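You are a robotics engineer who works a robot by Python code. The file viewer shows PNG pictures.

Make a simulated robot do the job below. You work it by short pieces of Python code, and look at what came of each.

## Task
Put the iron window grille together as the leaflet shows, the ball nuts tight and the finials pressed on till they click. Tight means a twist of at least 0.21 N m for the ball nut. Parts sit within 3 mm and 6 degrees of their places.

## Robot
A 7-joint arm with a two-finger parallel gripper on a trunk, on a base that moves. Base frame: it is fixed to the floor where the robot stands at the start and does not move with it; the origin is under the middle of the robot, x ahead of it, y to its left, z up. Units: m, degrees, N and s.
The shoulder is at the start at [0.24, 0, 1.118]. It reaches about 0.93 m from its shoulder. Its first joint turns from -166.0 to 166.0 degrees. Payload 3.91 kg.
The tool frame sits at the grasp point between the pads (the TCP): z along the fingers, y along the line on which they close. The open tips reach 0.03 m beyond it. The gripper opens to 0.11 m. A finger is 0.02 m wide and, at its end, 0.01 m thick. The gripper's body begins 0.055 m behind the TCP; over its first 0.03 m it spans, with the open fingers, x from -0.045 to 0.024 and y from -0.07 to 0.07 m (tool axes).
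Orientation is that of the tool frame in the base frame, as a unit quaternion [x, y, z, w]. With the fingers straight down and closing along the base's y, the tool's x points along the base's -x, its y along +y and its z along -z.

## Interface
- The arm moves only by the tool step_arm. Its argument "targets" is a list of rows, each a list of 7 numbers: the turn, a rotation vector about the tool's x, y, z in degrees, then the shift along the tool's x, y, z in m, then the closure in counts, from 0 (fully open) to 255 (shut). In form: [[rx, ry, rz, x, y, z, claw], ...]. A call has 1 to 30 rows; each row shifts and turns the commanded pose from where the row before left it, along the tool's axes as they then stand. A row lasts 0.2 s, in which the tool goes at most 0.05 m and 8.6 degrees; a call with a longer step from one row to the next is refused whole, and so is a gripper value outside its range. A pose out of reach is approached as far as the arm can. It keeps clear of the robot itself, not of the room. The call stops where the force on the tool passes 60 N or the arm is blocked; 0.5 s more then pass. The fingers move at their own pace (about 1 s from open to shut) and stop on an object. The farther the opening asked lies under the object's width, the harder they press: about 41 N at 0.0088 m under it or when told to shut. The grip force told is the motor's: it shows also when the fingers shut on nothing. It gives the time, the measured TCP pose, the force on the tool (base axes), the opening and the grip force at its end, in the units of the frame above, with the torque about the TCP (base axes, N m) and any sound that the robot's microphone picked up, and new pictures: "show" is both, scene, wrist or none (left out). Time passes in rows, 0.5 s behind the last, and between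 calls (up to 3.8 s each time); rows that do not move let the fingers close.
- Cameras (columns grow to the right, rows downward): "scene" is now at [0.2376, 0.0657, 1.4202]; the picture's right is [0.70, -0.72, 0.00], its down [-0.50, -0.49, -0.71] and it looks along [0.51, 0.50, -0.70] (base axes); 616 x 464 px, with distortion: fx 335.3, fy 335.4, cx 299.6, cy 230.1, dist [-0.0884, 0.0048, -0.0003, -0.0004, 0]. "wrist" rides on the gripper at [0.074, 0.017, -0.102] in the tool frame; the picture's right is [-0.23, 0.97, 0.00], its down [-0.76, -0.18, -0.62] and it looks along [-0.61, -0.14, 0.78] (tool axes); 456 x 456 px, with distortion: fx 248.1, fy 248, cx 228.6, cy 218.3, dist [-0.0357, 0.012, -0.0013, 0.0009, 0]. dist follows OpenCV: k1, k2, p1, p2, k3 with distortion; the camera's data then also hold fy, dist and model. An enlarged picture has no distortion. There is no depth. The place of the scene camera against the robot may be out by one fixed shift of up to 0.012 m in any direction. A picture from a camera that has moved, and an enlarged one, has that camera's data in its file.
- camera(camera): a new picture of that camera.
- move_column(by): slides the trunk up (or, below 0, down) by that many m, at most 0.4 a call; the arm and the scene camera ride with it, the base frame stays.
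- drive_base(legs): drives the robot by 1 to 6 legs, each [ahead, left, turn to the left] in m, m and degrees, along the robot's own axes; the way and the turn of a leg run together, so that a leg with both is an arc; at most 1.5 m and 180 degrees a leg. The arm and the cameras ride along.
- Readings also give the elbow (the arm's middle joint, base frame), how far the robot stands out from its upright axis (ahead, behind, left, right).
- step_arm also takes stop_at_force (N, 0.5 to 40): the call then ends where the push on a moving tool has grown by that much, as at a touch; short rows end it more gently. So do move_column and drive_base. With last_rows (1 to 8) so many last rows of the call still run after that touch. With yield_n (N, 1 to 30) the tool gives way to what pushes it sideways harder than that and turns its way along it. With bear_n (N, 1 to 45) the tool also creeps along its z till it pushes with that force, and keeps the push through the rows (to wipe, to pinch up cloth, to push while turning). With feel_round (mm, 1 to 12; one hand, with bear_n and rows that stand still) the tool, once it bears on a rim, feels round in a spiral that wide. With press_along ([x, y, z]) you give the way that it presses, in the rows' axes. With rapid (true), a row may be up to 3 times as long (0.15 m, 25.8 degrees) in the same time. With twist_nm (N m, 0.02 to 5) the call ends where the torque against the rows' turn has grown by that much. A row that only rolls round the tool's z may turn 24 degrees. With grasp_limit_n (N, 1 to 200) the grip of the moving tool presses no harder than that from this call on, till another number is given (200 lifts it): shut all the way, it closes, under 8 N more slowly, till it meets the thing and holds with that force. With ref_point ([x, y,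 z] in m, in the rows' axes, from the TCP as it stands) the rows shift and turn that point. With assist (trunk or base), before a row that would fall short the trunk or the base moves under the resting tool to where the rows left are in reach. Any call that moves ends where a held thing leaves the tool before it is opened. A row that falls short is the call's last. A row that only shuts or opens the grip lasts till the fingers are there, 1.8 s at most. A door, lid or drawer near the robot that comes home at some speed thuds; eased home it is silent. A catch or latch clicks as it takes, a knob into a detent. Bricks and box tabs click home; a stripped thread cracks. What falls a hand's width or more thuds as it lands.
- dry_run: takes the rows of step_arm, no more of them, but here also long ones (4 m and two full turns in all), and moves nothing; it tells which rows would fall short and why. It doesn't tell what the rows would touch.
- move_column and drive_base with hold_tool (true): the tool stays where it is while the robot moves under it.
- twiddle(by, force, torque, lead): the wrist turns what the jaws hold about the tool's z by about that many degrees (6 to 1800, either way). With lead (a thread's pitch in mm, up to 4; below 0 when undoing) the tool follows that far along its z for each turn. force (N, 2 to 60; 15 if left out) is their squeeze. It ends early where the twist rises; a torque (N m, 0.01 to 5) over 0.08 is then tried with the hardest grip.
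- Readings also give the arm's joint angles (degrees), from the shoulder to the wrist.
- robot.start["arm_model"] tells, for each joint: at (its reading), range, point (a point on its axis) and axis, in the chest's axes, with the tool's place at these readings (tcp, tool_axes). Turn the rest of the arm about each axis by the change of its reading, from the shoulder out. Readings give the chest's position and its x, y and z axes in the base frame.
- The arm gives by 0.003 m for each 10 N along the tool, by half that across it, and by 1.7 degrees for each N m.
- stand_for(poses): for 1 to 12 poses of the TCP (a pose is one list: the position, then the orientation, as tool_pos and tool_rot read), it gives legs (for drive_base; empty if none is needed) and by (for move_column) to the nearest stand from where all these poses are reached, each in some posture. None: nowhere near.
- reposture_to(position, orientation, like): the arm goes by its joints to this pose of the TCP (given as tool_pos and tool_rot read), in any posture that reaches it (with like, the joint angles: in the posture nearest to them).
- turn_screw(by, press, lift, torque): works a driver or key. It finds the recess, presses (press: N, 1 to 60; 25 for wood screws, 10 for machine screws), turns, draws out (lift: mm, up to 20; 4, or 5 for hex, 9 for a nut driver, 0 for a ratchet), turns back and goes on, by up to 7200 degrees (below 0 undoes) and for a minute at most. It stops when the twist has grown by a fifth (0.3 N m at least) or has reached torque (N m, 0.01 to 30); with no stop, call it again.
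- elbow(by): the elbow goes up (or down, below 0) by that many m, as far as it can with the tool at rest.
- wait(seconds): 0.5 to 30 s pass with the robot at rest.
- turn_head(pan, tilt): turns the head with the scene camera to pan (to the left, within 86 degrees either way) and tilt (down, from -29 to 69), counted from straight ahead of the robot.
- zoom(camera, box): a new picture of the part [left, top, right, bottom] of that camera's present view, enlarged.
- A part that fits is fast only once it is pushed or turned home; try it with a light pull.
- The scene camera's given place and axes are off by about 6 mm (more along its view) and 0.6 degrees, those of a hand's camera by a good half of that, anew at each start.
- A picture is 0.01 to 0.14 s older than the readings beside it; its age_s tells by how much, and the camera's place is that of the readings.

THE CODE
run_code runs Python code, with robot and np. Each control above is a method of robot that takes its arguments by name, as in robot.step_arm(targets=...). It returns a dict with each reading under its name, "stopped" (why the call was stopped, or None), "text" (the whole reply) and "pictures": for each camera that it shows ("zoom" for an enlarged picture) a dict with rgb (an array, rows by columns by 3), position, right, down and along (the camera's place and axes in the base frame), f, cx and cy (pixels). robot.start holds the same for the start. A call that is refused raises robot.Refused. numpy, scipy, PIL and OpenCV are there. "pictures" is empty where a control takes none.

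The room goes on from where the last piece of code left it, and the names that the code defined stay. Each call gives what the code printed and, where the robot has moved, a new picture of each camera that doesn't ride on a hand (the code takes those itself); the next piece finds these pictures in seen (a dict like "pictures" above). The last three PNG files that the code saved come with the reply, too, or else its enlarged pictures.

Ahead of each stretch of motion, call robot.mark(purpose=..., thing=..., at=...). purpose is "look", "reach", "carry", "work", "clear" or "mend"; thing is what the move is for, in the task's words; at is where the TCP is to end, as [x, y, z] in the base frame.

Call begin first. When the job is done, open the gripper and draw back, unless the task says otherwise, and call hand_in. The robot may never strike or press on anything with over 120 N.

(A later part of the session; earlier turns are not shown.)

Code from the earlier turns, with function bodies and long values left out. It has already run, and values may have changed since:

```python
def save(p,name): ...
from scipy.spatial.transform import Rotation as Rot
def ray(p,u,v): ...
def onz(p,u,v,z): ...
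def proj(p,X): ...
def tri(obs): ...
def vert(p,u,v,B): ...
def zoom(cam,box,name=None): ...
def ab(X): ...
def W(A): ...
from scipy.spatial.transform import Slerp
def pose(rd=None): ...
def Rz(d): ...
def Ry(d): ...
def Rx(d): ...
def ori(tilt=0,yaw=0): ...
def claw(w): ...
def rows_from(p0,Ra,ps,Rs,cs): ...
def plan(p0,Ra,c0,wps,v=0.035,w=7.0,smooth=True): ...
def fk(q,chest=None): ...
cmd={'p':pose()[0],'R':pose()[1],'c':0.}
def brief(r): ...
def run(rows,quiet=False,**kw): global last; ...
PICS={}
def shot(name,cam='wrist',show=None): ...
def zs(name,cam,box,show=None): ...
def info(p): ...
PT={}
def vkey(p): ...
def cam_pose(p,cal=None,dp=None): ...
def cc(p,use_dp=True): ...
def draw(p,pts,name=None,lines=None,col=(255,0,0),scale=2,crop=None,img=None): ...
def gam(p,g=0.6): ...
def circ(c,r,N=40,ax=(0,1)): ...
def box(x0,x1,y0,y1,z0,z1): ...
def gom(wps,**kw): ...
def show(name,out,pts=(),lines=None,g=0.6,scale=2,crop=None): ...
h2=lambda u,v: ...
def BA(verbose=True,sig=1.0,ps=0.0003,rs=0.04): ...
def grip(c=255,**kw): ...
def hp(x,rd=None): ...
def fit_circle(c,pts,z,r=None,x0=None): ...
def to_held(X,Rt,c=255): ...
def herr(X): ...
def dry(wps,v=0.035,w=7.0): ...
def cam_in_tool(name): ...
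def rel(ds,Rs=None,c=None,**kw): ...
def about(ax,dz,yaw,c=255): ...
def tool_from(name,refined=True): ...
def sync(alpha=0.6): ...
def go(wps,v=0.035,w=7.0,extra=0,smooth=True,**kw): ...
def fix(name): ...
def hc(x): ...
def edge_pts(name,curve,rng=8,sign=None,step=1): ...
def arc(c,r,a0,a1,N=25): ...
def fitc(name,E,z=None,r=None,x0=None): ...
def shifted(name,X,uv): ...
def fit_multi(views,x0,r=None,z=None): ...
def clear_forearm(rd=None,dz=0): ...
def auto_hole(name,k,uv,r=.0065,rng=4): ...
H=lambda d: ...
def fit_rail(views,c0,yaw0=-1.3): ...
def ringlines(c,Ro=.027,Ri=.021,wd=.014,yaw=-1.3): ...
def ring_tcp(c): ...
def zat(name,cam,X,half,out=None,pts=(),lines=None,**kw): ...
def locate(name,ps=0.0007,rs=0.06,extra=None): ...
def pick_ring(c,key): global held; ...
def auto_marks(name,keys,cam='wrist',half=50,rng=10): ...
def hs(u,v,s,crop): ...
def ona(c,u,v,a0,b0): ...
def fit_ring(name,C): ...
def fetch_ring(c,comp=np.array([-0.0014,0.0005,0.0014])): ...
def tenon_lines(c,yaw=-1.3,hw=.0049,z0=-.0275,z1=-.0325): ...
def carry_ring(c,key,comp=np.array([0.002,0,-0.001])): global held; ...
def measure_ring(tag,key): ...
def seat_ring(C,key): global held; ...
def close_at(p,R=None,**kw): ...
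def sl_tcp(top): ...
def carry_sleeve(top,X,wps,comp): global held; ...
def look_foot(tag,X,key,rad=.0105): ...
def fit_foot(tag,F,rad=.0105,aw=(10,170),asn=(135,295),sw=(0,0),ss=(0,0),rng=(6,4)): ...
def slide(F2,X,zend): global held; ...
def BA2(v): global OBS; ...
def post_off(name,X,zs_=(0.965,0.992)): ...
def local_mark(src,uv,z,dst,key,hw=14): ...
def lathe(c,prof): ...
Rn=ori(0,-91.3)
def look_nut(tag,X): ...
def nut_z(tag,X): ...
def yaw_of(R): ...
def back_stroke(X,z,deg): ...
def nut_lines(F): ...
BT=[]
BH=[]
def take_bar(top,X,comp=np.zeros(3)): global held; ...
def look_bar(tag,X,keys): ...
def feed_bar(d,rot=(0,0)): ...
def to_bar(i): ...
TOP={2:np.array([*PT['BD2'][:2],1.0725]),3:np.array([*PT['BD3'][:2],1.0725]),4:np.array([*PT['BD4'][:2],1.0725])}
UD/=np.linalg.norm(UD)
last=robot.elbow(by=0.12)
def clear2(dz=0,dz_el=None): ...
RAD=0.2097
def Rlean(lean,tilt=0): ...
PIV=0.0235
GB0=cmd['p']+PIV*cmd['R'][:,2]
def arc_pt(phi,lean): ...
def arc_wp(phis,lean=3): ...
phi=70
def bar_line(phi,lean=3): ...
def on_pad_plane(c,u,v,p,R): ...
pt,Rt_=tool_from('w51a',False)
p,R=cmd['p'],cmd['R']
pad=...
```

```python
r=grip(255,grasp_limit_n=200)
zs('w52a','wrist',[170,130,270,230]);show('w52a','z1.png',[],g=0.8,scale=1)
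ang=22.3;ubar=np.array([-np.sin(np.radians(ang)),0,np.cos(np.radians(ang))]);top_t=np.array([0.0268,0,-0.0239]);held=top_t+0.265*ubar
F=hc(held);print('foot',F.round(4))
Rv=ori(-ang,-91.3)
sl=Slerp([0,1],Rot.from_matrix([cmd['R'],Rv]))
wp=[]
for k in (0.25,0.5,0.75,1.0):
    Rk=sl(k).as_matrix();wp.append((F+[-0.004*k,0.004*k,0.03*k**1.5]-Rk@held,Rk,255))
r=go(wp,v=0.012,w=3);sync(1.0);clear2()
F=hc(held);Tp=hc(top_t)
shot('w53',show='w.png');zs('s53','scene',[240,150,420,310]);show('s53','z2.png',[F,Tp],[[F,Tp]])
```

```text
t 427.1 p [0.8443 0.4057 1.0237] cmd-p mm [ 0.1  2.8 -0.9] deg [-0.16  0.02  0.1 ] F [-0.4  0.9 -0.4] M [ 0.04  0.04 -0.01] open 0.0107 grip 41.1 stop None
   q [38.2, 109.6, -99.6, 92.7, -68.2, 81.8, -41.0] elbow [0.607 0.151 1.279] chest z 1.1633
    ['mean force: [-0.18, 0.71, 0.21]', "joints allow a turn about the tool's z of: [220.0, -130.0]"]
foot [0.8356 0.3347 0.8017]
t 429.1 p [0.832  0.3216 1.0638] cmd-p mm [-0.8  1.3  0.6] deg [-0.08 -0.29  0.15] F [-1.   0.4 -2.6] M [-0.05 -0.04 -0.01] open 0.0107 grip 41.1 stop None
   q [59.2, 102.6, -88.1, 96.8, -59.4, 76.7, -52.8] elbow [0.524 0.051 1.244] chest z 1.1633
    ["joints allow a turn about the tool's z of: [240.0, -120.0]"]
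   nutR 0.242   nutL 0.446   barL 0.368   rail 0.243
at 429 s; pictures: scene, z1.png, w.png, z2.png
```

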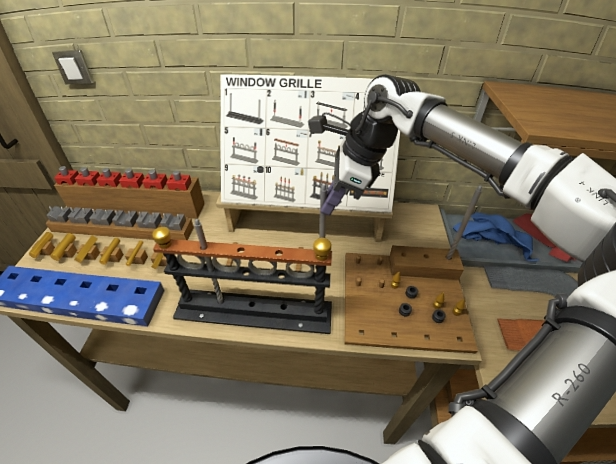

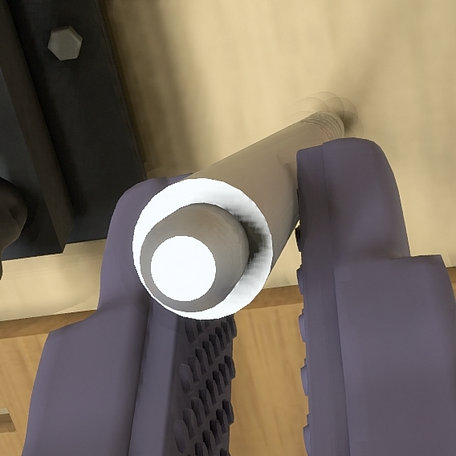

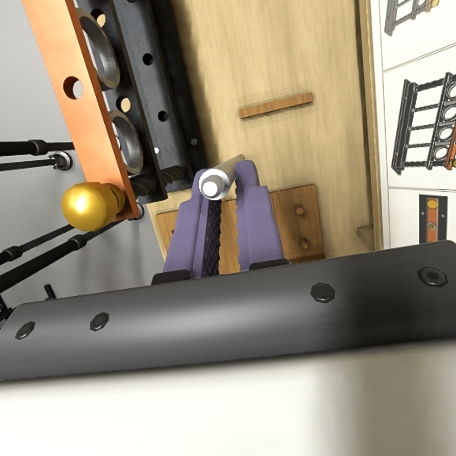

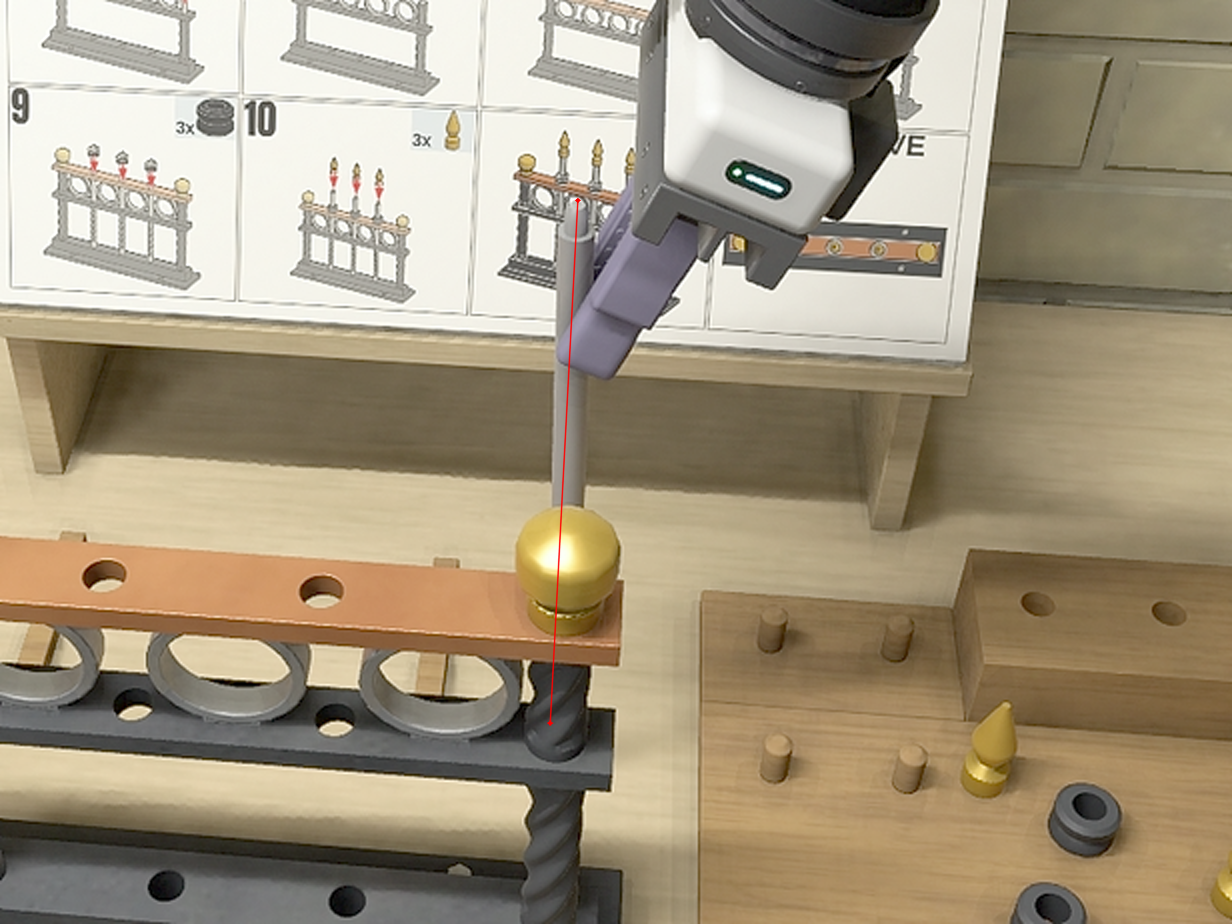

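```python
ang=23.4;ubar=np.array([-np.sin(np.radians(ang)),0,np.cos(np.radians(ang))]);top_t=np.array([0.0274,0,-0.0232]);held=top_t+0.265*ubar
Rv=ori(-ang,-91.3);X=PT['BD3']
robot.mark(purpose='carry',thing='bar',at=W([X[0],X[1]-0.016,1.044]).tolist())
r=go([to_held([0.822,0.39,0.92],Rv),to_held([0.80,0.455,1.012],Rv),to_held([0.77,0.478,1.026],Rv),to_held(X+[0,0,0.012],Rv)],v=0.018,extra=2);sync(1.0)
def look_bar2(tag,X):
    F=hc(held);Tp=hc(top_t)
    zat(tag+'s','scene',X,52);auto_marks(tag+'s',['h1','h2','h3'],'scene',52,rng=4);locate(tag+'s')
    u=proj(cc(tag+'s'),X).astype(int);crop=(u[0]-100,u[1]-160,u[0]+100,u[1]+40)
    ub_=(Tp-F)/0.265
    show(tag+'s','z2.png',[X,F],[circ(F,.003),circ(F+ub_*.008,.006),circ(F+ub_*.03,.006),circ(X,.007)],scale=4,crop=crop)
    zat(tag+'t','scene',F+ub_*0.2,70);show(tag+'t','z3.png',[Tp],[[F,Tp],circ(F+ub_*.13,.006),circ(F+ub_*.17,.006)])
    zat(tag+'w','wrist',F,38);show(tag+'w','z1.png',[X,F],[circ(X,.007),circ(F+ub_*.008,.006)]+[circ(PT[k],.007) for k in ('BD2','BD3','BD4')])
    print('F',F.round(4),'top',Tp.round(4),'X',X.round(4),crop);return F,Tp
F,Tp=look_bar2('r54',X)
```

```text
t 432.9 p [0.7426 0.4668 1.2518] cmd-p mm [-0.4 -0.1 -0.2] deg [ 0.1  -0.22  0.04] F [-0.8  0.2 -1.8] M [-0.04 -0.02  0.  ] open 0.0107 grip 40.7 stop None
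   q [47.6, 108.5, -62.0, 101.4, -54.8, 90.7, -23.2] elbow [0.564 0.109 1.29 ] chest z 1.1617
    ['mean force: [-0.61, -0.2, -2.09]', "joints allow a turn about the tool's z of: [200.0, -160.0]"]
   r54s_h1 h1 r 0.00714 res 0.081 du [-0.1  0.3]
   r54s_h2 h2 r 0.00712 res 0.044 du [ 0.2 -0.2]
   r54s_h3 h3 r 0.00712 res 0.04 du [0. 0.]
   locate r54s [-0.  0.  0.] [0. 0. 0.] max res 0.3
F [0.7423 0.4825 1.0195] top [0.7428 0.4833 1.2845] X [0.7426 0.4826 1.0068] (np.int64(211), np.int64(70), np.int64(411), np.int64(270))
at 433 s; pictures: scene, z2.png, z3.png, z1.png
```

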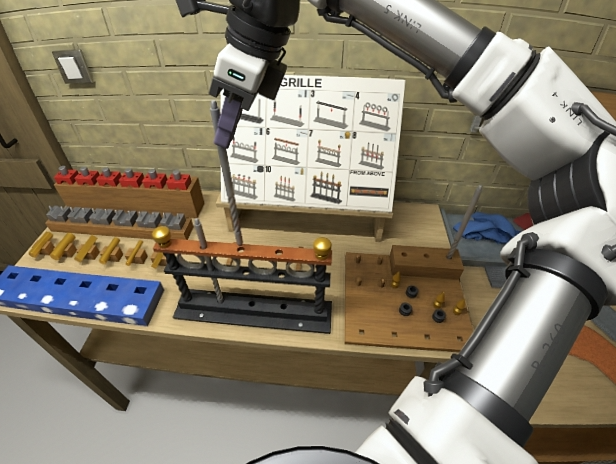

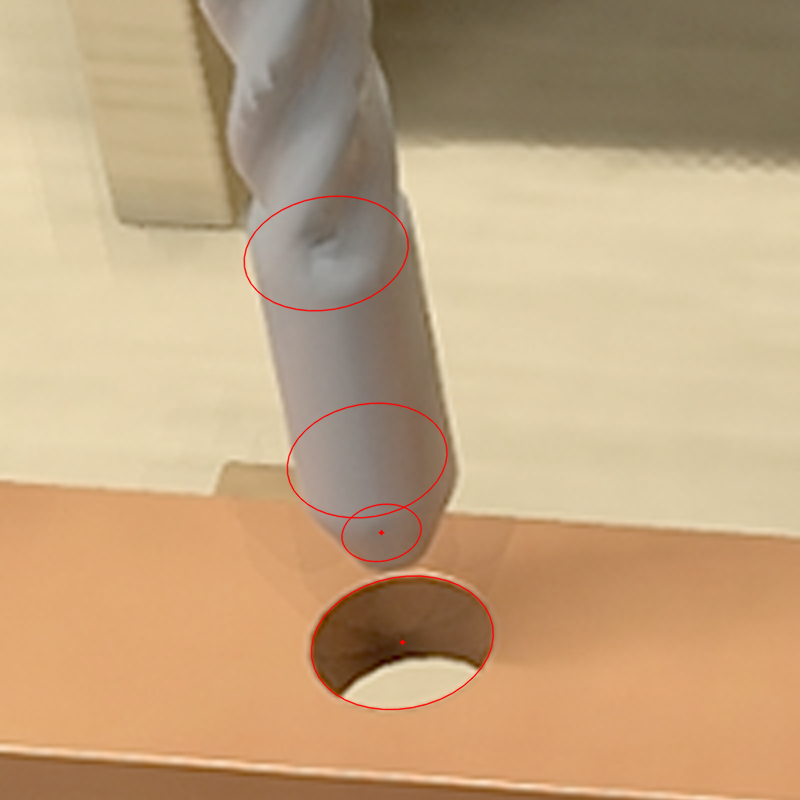

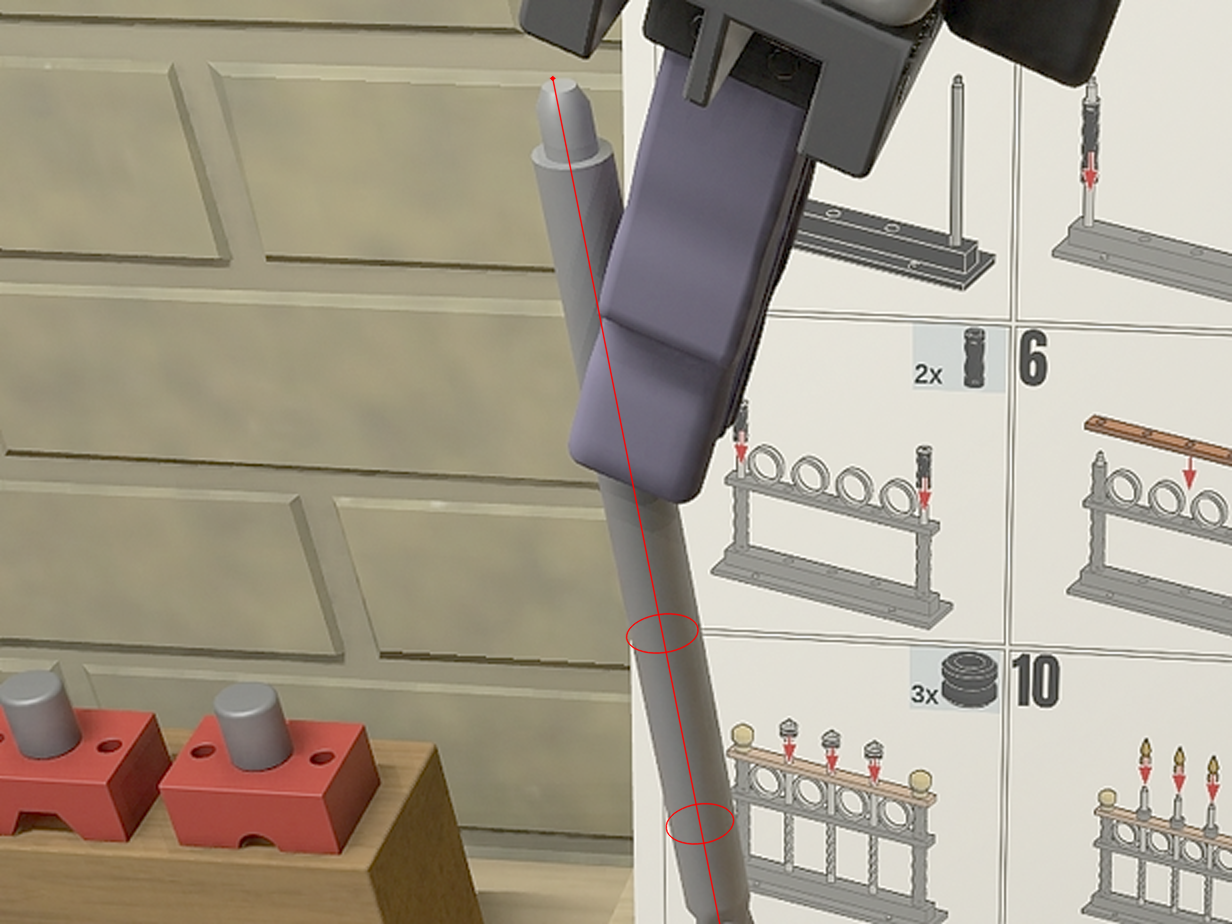

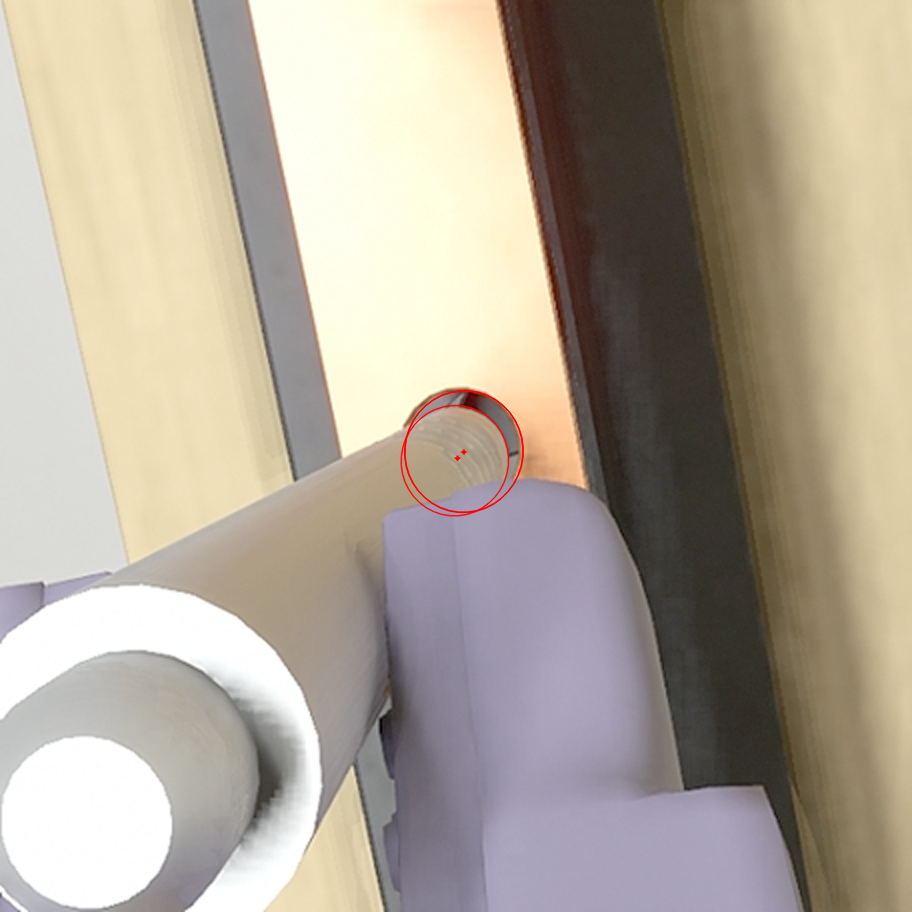

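```python
r=rel([[0,0,-0.212]],v=0.0075,stop_at_force=8);print(hc(held).round(4),hp(held).round(4))
zat('s55','scene',[0.742,0.5,0.94],100);show('s55','z1.png',[])
```

```text
t 442.4 p [0.7418 0.4672 1.0443] cmd-p mm [ 0.6 -0.   0.1] deg [-0.27  0.19  0.01] F [ 0.6 -0.2  0. ] M [ 0.   -0.03 -0.02] open 0.0107 grip 40.6 stop stopped in row 29: the force on the tool changed by as much as was asked; the commanded pose now lies on the row's line, as far along as the tool got
   q [52.1, 93.4, -81.3, 117.8, -73.9, 74.3, -23.1] elbow [0.565 0.073 1.189] chest z 1.1617
    ["joints allow a turn about the tool's z of: [210.0, -150.0]", "stopped in row 29: the force on the tool changed by as much as was asked; the commanded pose now lies on the row's line, as far along as the tool got"]
[0.7423 0.4825 0.8115] [0.7424 0.4836 0.8115]
at 442 s; pictures: scene, z1.png
```

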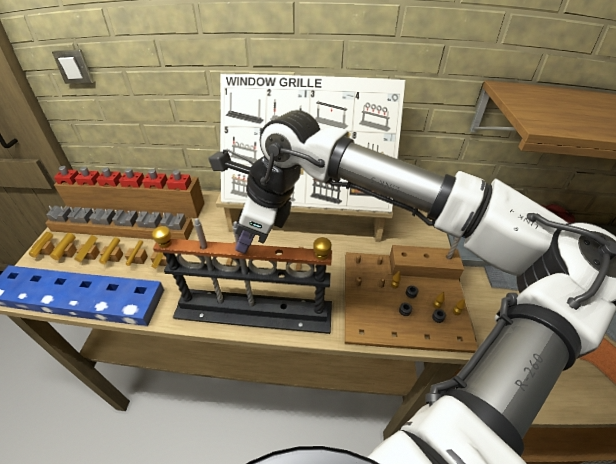

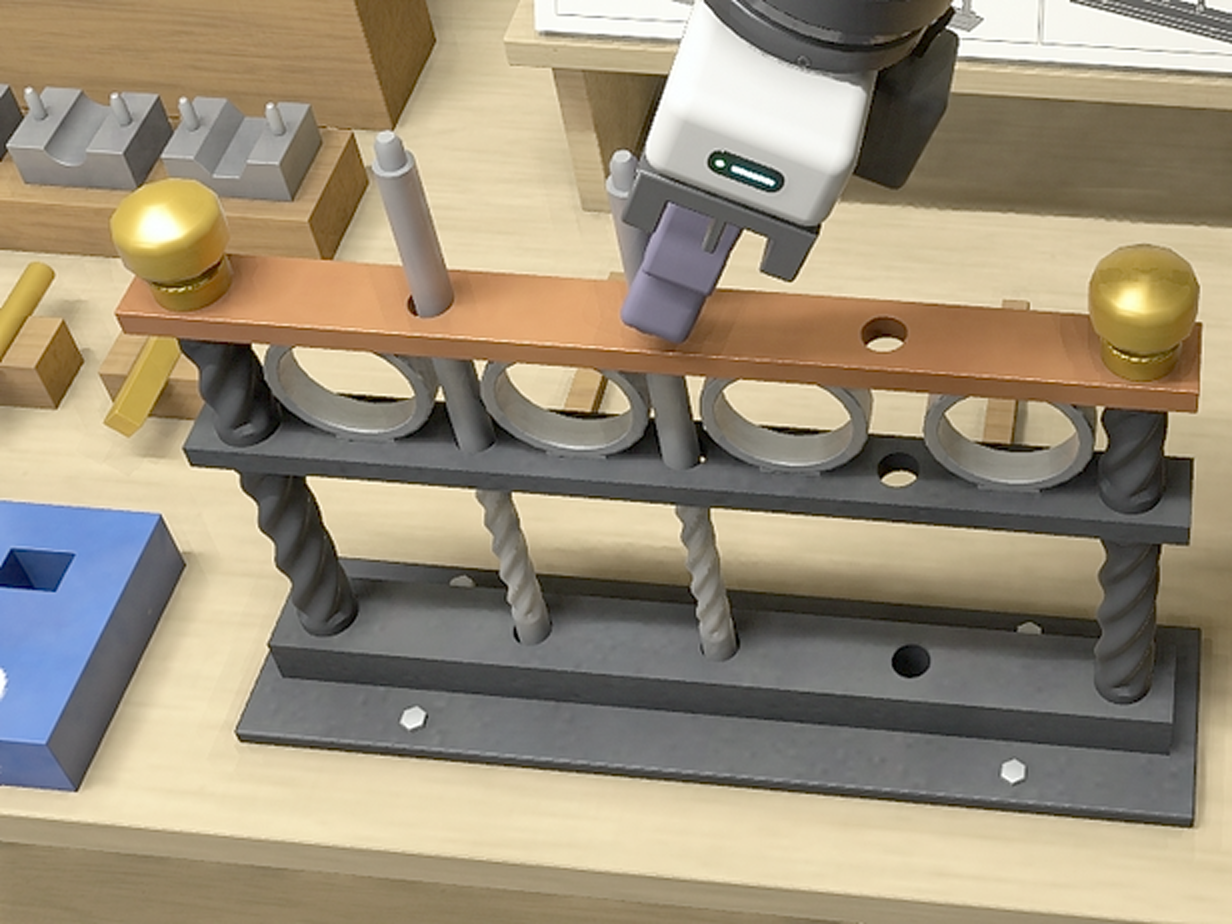

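```python
robot.mark(purpose='clear',thing='bar',at=W(cmd['p']+[0,-0.02,0.07]).tolist())
c_=claw(0.030);r=grip(c_);p=cmd['p'].copy();ZG=1.040;g=np.array([*BT[2][:2],1.107])
robot.mark(purpose='reach',thing='third bar',at=W([g[0],g[1],ZG]).tolist())
r=go([(p+[0,-0.017,0.04],cmd['R'],c_),(p+[0.02,-0.075,0.075],ori(-17,-91.3),c_),([0.85,0.15,1.135],ori(-3,-91.3),c_),(g+[0.001,0,0.002],Rn,c_)],v=0.04);sync(1.0)
zat('wb2','wrist',BT[2],60,'z1.png',BT,[circ(BT[2]-[0,0,.0105],.006),circ(BH[2],.007)])
for k in TOP: TOP[k][2]=1.0765
zat('s56','scene',(TOP[2]+TOP[3])/2-[0,0,.03],52,'z2.png',[TOP[2],TOP[3]],[circ(TOP[k]-[0,0,.0105],.006) for k in (2,3)])
```

```text
t 443.1 p [0.7418 0.4671 1.0443] cmd-p mm [0.7 0.1 0.1] deg [-0.27  0.19  0.01] F [ 0.2 -0.3  0. ] M [ 0.01 -0.    0.  ] open 0.0303 grip 0.1 stop None
   q [52.1, 93.4, -81.3, 117.8, -73.9, 74.3, -23.1] elbow [0.565 0.073 1.189] chest z 1.1617
    ['mean force: [0.32, -0.12, 0.06]', "joints allow a turn about the tool's z of: [210.0, -150.0]"]
t 446.3 p [0.8893 0.0259 1.1095] cmd-p mm [ 3.8  0.  -0.5] deg [-0.52  0.33 -0.13] F [ 0.5  0.2 -0.1] M [ 0.01 -0.    0.  ] open 0.0303 grip 0.1 stop None
   q [57.0, 101.9, -84.3, 56.0, -82.8, 100.9, -88.6] elbow [0.535 0.059 1.241] chest z 1.1617
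    ["joints allow a turn about the tool's z of: [260.0, -80.0]"]
at 446 s; pictures: scene, z1.png, z2.png
```

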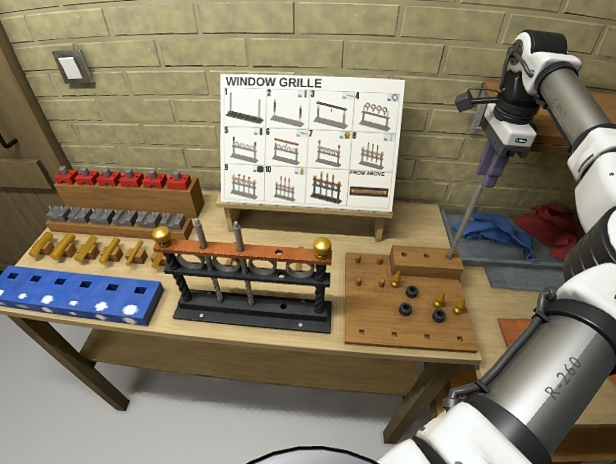

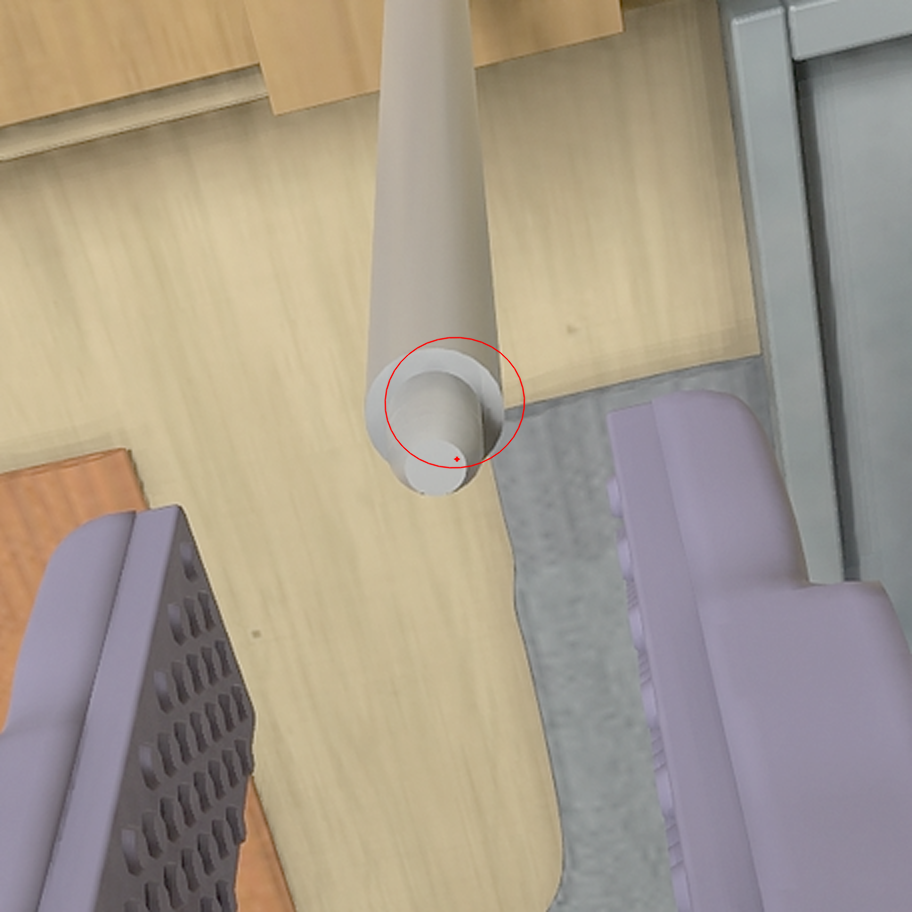

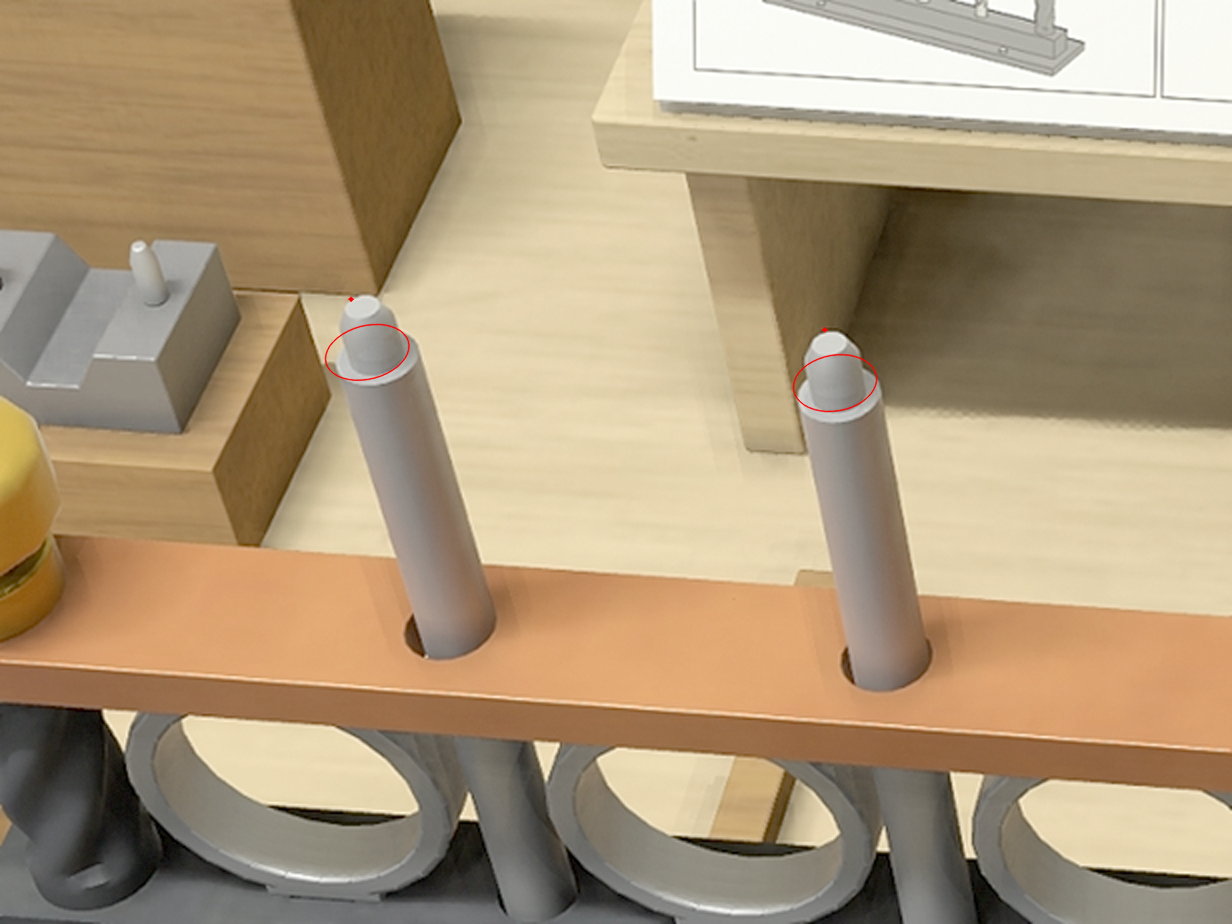

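```python
LB=0.265
top=np.array([0.8903,0.0253,1.0642])
g=np.array([*top[:2],ZG])
r=go([(g+[0,0,0.02],Rn,cmd['c']),(g,Rn,cmd['c'])],v=0.02);r=grip(255);sync(0.4)
pg=cmd['p'].copy();held=cmd['R'].T@(np.array([top[0],top[1],top[2]-LB])-pg);held[1]=0
top_t=cmd['R'].T@(top-pg);top_t[1]=0
print(held,top_t,pg,pose()[0]);print(last['text'])
zat('g3w','wrist',pg,90,'z1.png',[top,pg],[[top,top-[0,0,.2]]])
zat('g3s','scene',pg,70,'z2.png',[top,pg],[[top,top-[0,0,.2]]])
```

```text
t 447.5 p [0.8928 0.0258 1.0382] cmd-p mm [-2.5 -0.5  1.8] deg [ 0.23 -0.12  0.44] F [-0.5 -0.8  0.6] M [0.03 0.02 0.01] open 0.0303 grip 0.0 stop None
   q [58.2, 96.7, -87.5, 59.9, -85.6, 95.6, -86.3] elbow [0.533 0.049 1.206] chest z 1.1617
    ["joints allow a turn about the tool's z of: [260.0, -80.0]"]
t 448.5 p [0.8928 0.0258 1.0383] cmd-p mm [-2.5 -0.5  1.7] deg [ 0.23 -0.12  0.44] F [ 0.4 -0.   0.8] M [-0.02  0.05 -0.01] open 0.0114 grip 41.1 stop None
   q [58.1, 96.7, -87.5, 59.9, -85.6, 95.6, -86.3] elbow [0.533 0.049 1.206] chest z 1.1617
    ['mean force: [0.21, -0.22, -0.28]', "joints allow a turn about the tool's z of: [260.0, -80.0]"]
[0.00039006 0.         0.23997004] [-7.99013412e-05  0.00000000e+00 -2.50294798e-02] [0.891396   0.02530787 1.03916967] [0.89276234 0.02578318 1.0383    ]
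t: 448.5
tool_pos: [0.8411, 0.3004, 1.0383]
tool_rot: [0.6, 0.8, -0.002, 0.001]
ft_force: [0.4, 0.1, 0.8]
mean force: [0.21, -0.22, -0.28]
moment: [-0.03, 0.04, -0.01]
opening: 0.0114
finger_force: 41.1
joint angles: [58.1, 96.7, -87.5, 59.9, -85.6, 95.6, -86.3]
elbow: [0.4922, 0.211, 1.2057]
joints allow a turn about the tool's z of: [260.0, -80.0]
trunk travel left (down, up): [-0.677, 0.005]
robot x, y, heading: [-0.0296, 0.3415, 18.3]
stands out: [0.874, 0.34, 0.34, 0.367]
chest position: [0.1009, 0.384, 1.1617]
chest axes: [[0.9514, 0.3081, 0.0], [-0.3081, 0.9514, 0.0], [0.0, 0.0, 1.0]]
head pan, tilt: [5.1, 45.0]
at 449 s; pictures: scene, z1.png, z2.png
```

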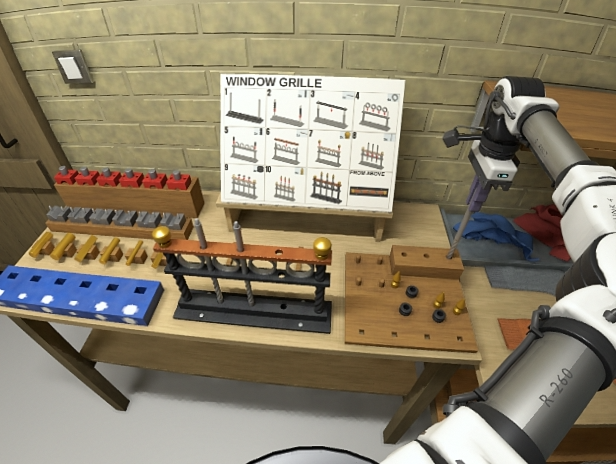

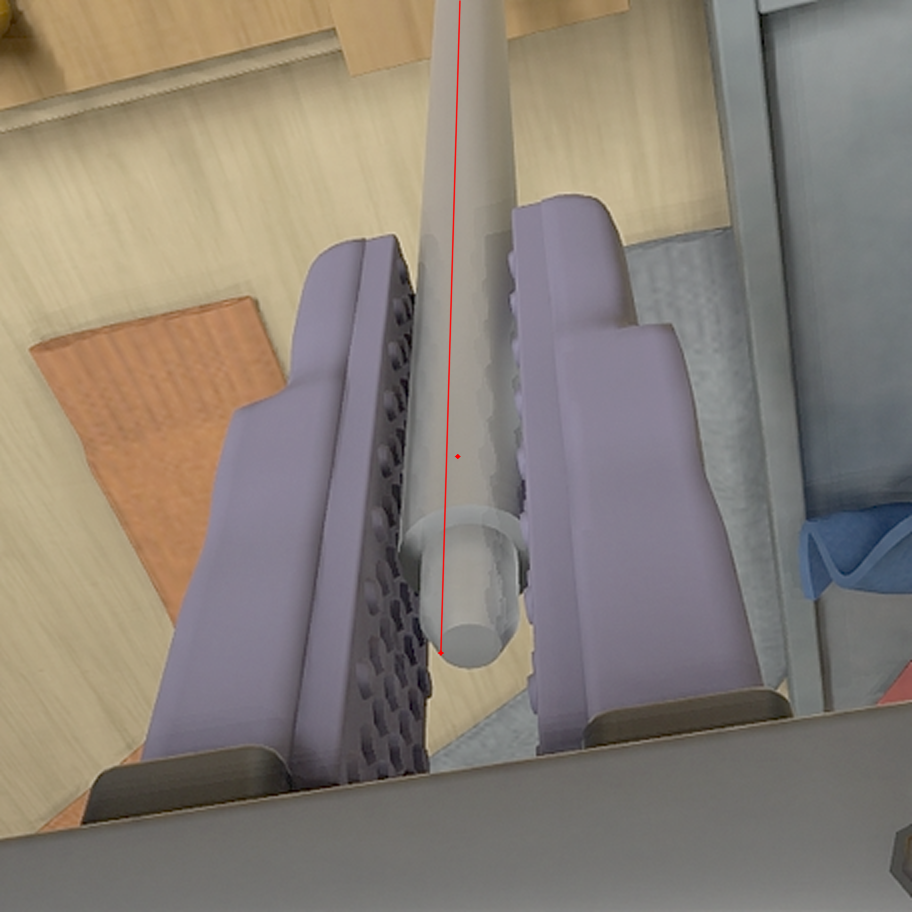

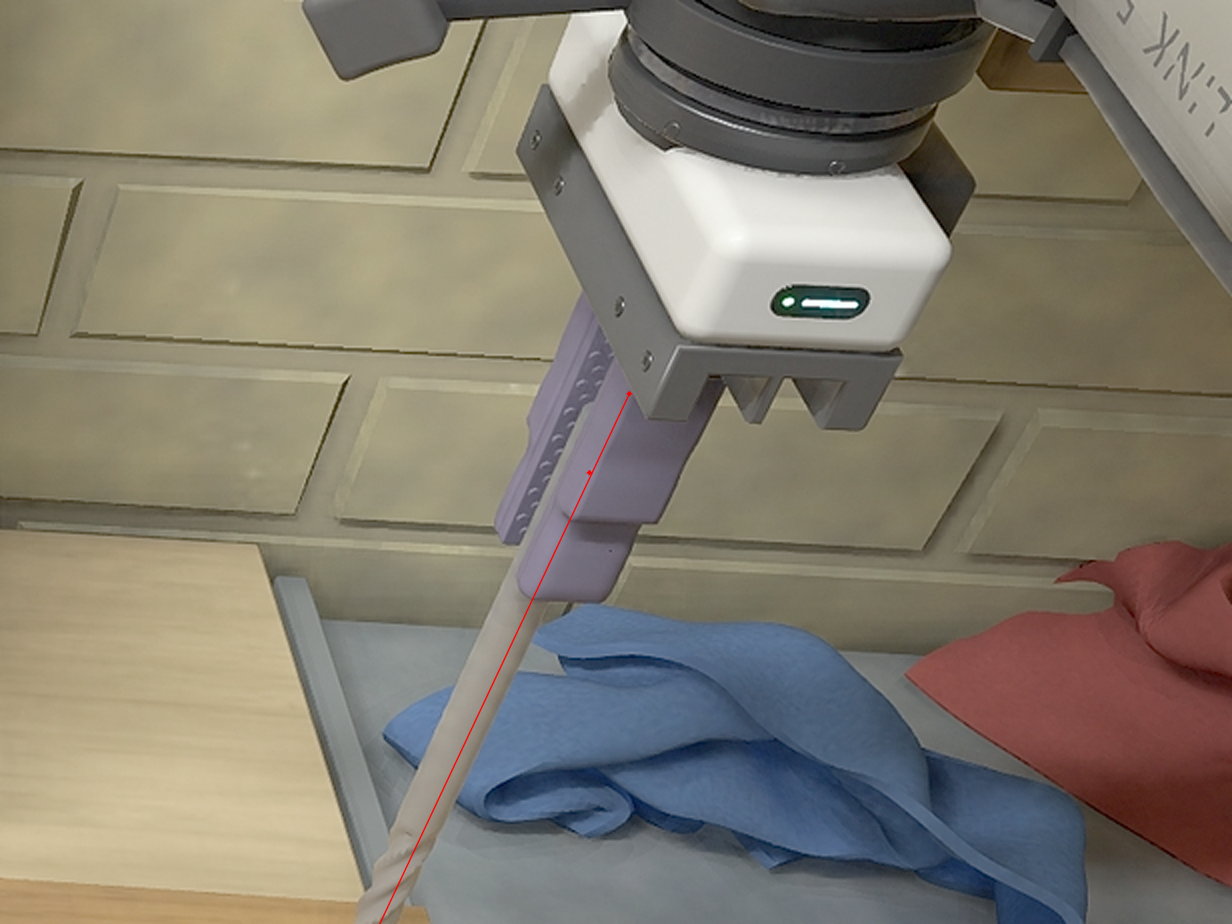

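```python
X=np.array(PT['BD4']);print(X)
tg=X+[0,0,0.010]-Rn@held
robot.mark(purpose='carry',thing='bar',at=W([X[0],X[1],1.052]).tolist())
wps=[(pg+[0,0,0.03],Rn,255),(pg+[0,0,0.068],Rn,255),([0.855,0.16,1.185],Rn,255),([0.808,0.33,1.255],Rn,255),([0.775,0.398,1.268],Rn,255),(tg+[0.004,-0.001,0.005],Rn,255),(tg,Rn,255)]
ps,Q,cs=plan(cmd['p'],cmd['R'],cmd['c'],wps,0.02,7.0,True);print(len(ps));print((np.array(ps)+Rn@held).round(3))
```

```text
[0.74075 0.41262 1.0068 ]
27
[[0.891 0.026 0.812]
 [0.891 0.026 0.826]
 [0.891 0.026 0.842]
 [0.891 0.026 0.86 ]
 [0.891 0.027 0.873]
 [0.889 0.033 0.885]
 [0.886 0.047 0.897]
 [0.881 0.066 0.907]
 [0.874 0.089 0.917]
 [0.867 0.115 0.927]
 [0.86  0.14  0.936]
 [0.854 0.163 0.946]
 [0.849 0.184 0.957]
 [0.843 0.206 0.967]
 [0.838 0.228 0.977]
 [0.833 0.249 0.987]
 [0.827 0.271 0.995]
 [0.821 0.291 1.003]
 [0.815 0.311 1.01 ]
 [0.808 0.331 1.015]
 [0.801 0.35  1.02 ]
 [0.794 0.369 1.024]
 [0.785 0.386 1.027]
 [0.776 0.397 1.028]
 [0.764 0.405 1.027]
 [0.75  0.41  1.024]
 [0.741 0.413 1.017]]
at 449 s; pictures: none, as the robot has not moved
```

```python
r=go(wps,v=0.02,extra=2);sync(1.0)
F=hc(held);Tp=hc(top_t);ub_=(Tp-F)/0.265
zat('b3s','scene',X,52)
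u=proj(cc('b3s'),X).astype(int);crop=(u[0]-100,u[1]-140,u[0]+100,u[1]+60)
show('b3s','z2.png',[X,F],[circ(F,.003),circ(F+ub_*.008,.006),circ(F+ub_*.03,.006),circ(X,.007)],scale=4,crop=crop)
zat('b3w','wrist',F,38);show('b3w','z1.png',[X,F],[circ(X,.007),circ(F+ub_*.008,.006)]+[circ(PT[k],.007) for k in ('BD2','BD3','BD4')])
print(F,Tp,X,crop)
```

```text
t 454.4 p [0.7424 0.4146 1.2544] cmd-p mm [-1.7 -2.3  2.4] deg [ 0.23 -0.12  0.44] F [ 0.5  0.3 -2.1] M [-0.01 -0.01  0.03] open 0.0114 grip 40.9 stop None
   q [47.3, 119.5, -68.3, 97.8, -56.7, 104.8, -27.8] elbow [0.549 0.131 1.353] chest z 1.1617
    ['mean force: [-0.12, 0.2, -2.29]', "joints allow a turn about the tool's z of: [200.0, -150.0]"]
[0.74209166 0.4141488  1.01464919] [0.74246505 0.41482022 1.27964802] [0.74075 0.41262 1.0068 ] (np.int64(209), np.int64(90), np.int64(409), np.int64(290))
at 454 s; pictures: scene, z2.png, z1.png
```

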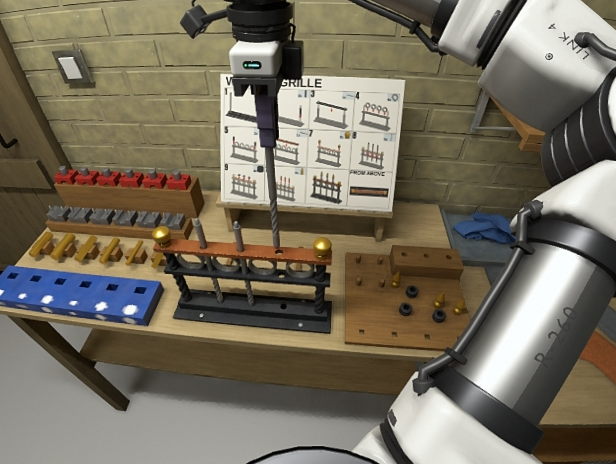

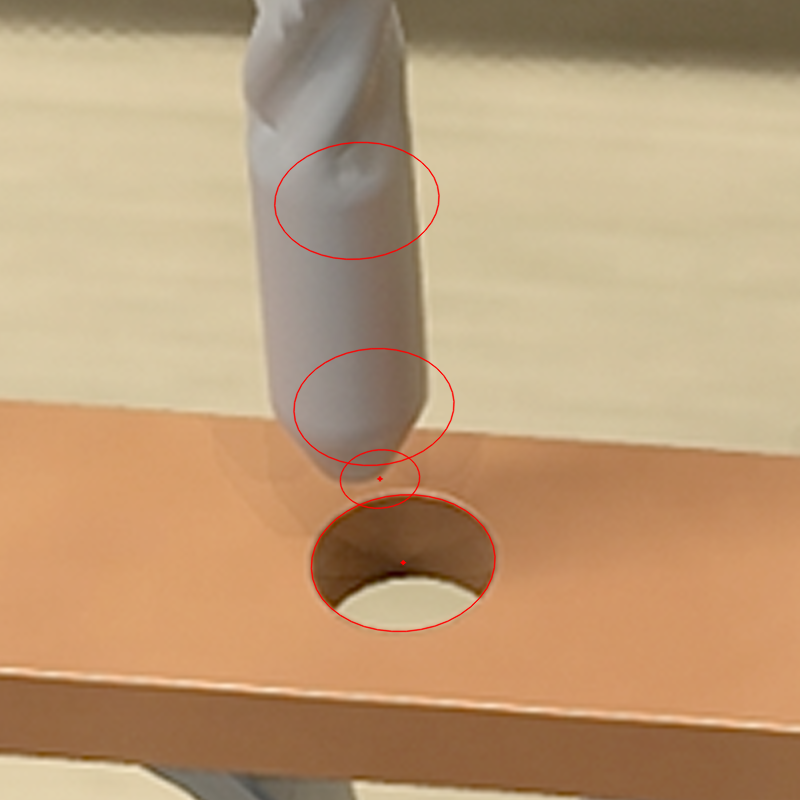

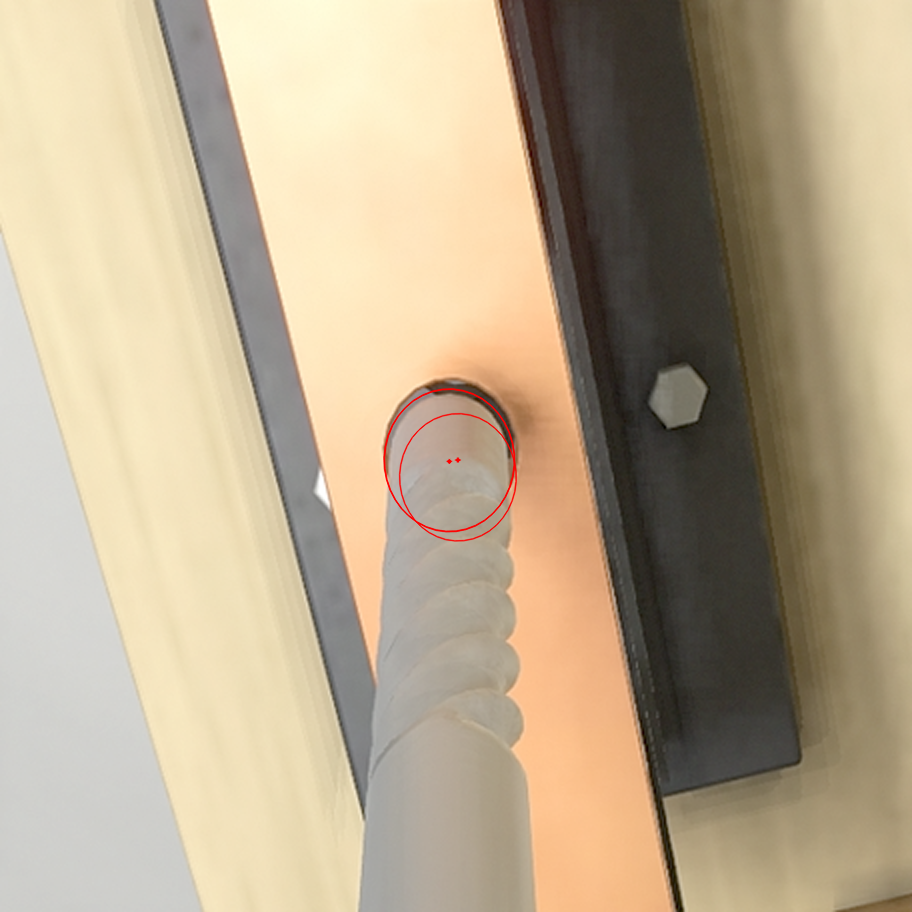

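```python
p=cmd['p'].copy()
r=go([(p+[-0.0002,-0.0034,-0.004],Rn,255),(p+[-0.0003,-0.0034,-0.02],Rn,255),(np.r_[(p+[-0.0016,-0.0029,0])[:2],1.044],Rn,255)],v=0.0075,stop_at_force=8)
print(hp(held),hp(top_t))
zat('b3s','scene',[0.74,0.45,0.93],110,'z2.png',[hp(held)])
```

```text
t 463.2 p [0.7403 0.4103 1.0457] cmd-p mm [ 0.5  1.6 -1.7] deg [ 0.19  0.13 -0.13] F [-0.3  0.1  4.1] M [ 0.03 -0.02 -0.03] open 0.0114 grip 40.5 stop None
   q [49.5, 105.3, -85.7, 116.2, -74.6, 87.2, -22.0] elbow [0.568 0.093 1.257] chest z 1.1621
    ["joints allow a turn about the tool's z of: [200.0, -150.0]"]
[0.74089065 0.4099162  0.80573062] [0.7402668  0.41031018 1.07072954]
at 463 s; pictures: scene, z2.png
```

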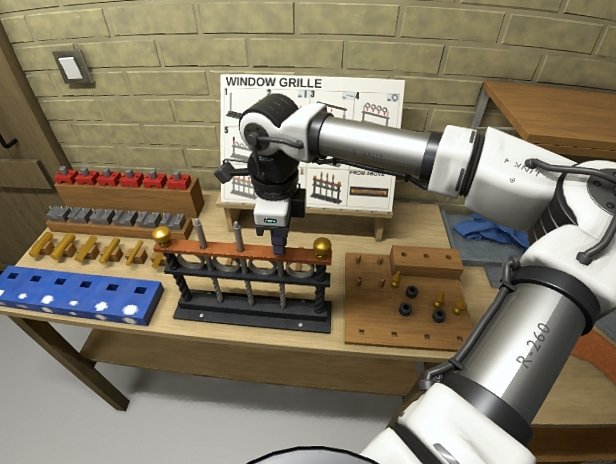

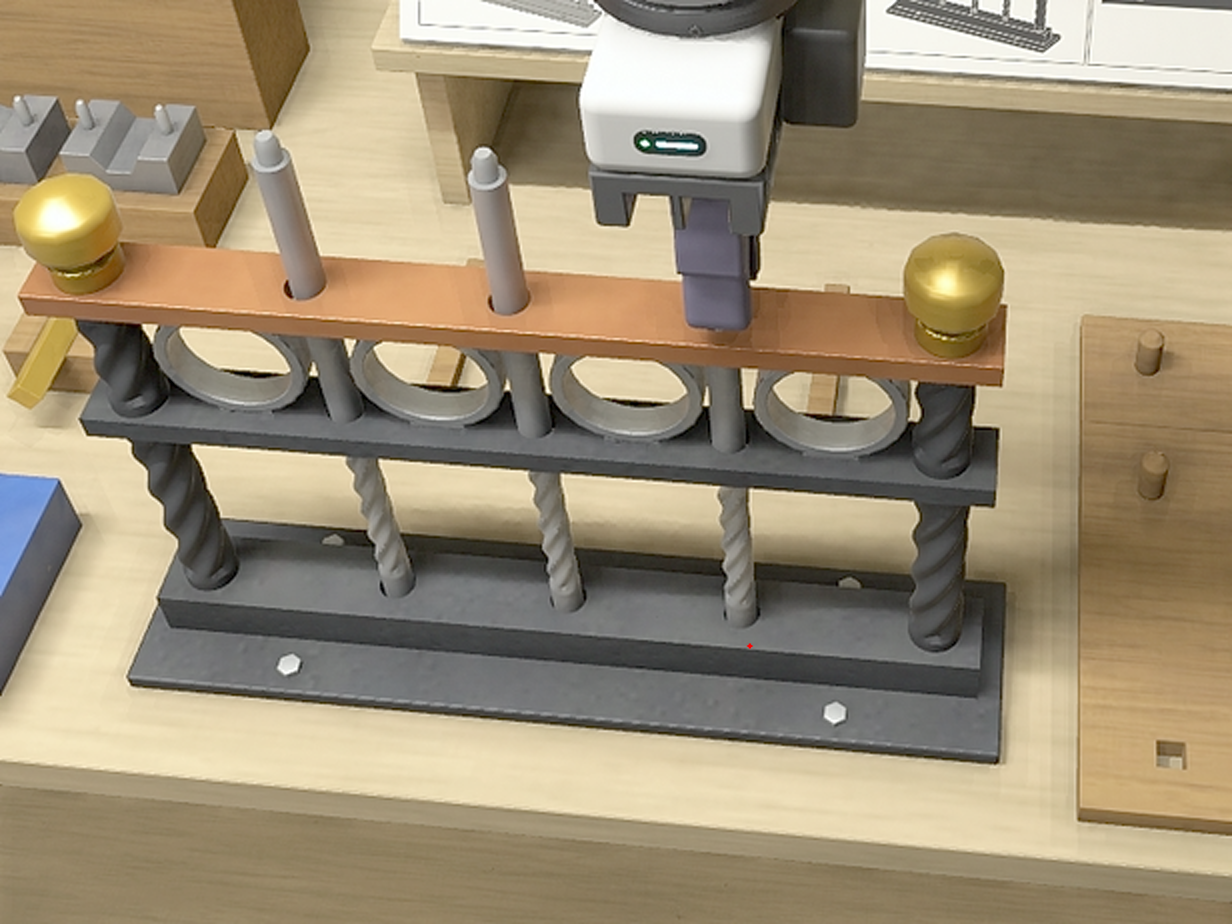

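```python
zat('g3w2','wrist',cmd['p'],90,'z1.png',[hp(top_t),pose()[0]])
zs('lf','scene',[225,160,400,210]);save(PICS['lf'],'z2.png')
zat('tray','scene',[0.78,0.09,0.83],60,'z3.png',[PT[k] for k in ('col1','col2','col3','fin1','fin2','fin3')])
print(last['text'])
```

```text
t: 463.2
tool_pos: [0.5773, 0.619, 1.0457]
tool_rot: [0.596, 0.803, 0.0, 0.002]
ft_force: [-0.3, 0.0, 4.1]
moment: [0.03, -0.01, -0.03]
opening: 0.0114
finger_force: 40.5
joint angles: [49.5, 105.3, -85.7, 116.2, -74.6, 87.2, -22.0]
elbow: [0.5119, 0.2639, 1.2572]
joints allow a turn about the tool's z of: [200.0, -150.0]
trunk travel left (down, up): [-0.677, 0.005]
robot x, y, heading: [-0.0296, 0.3415, 18.3]
stands out: [0.721, 0.34, 0.34, 0.34]
chest position: [0.1019, 0.3836, 1.1621]
chest axes: [[0.9514, 0.3081, 0.0004], [-0.3081, 0.9514, 0.0001], [-0.0003, -0.0002, 1.0]]
head pan, tilt: [5.1, 45.0]
at 463 s; pictures: z1.png, z2.png, z3.png
```

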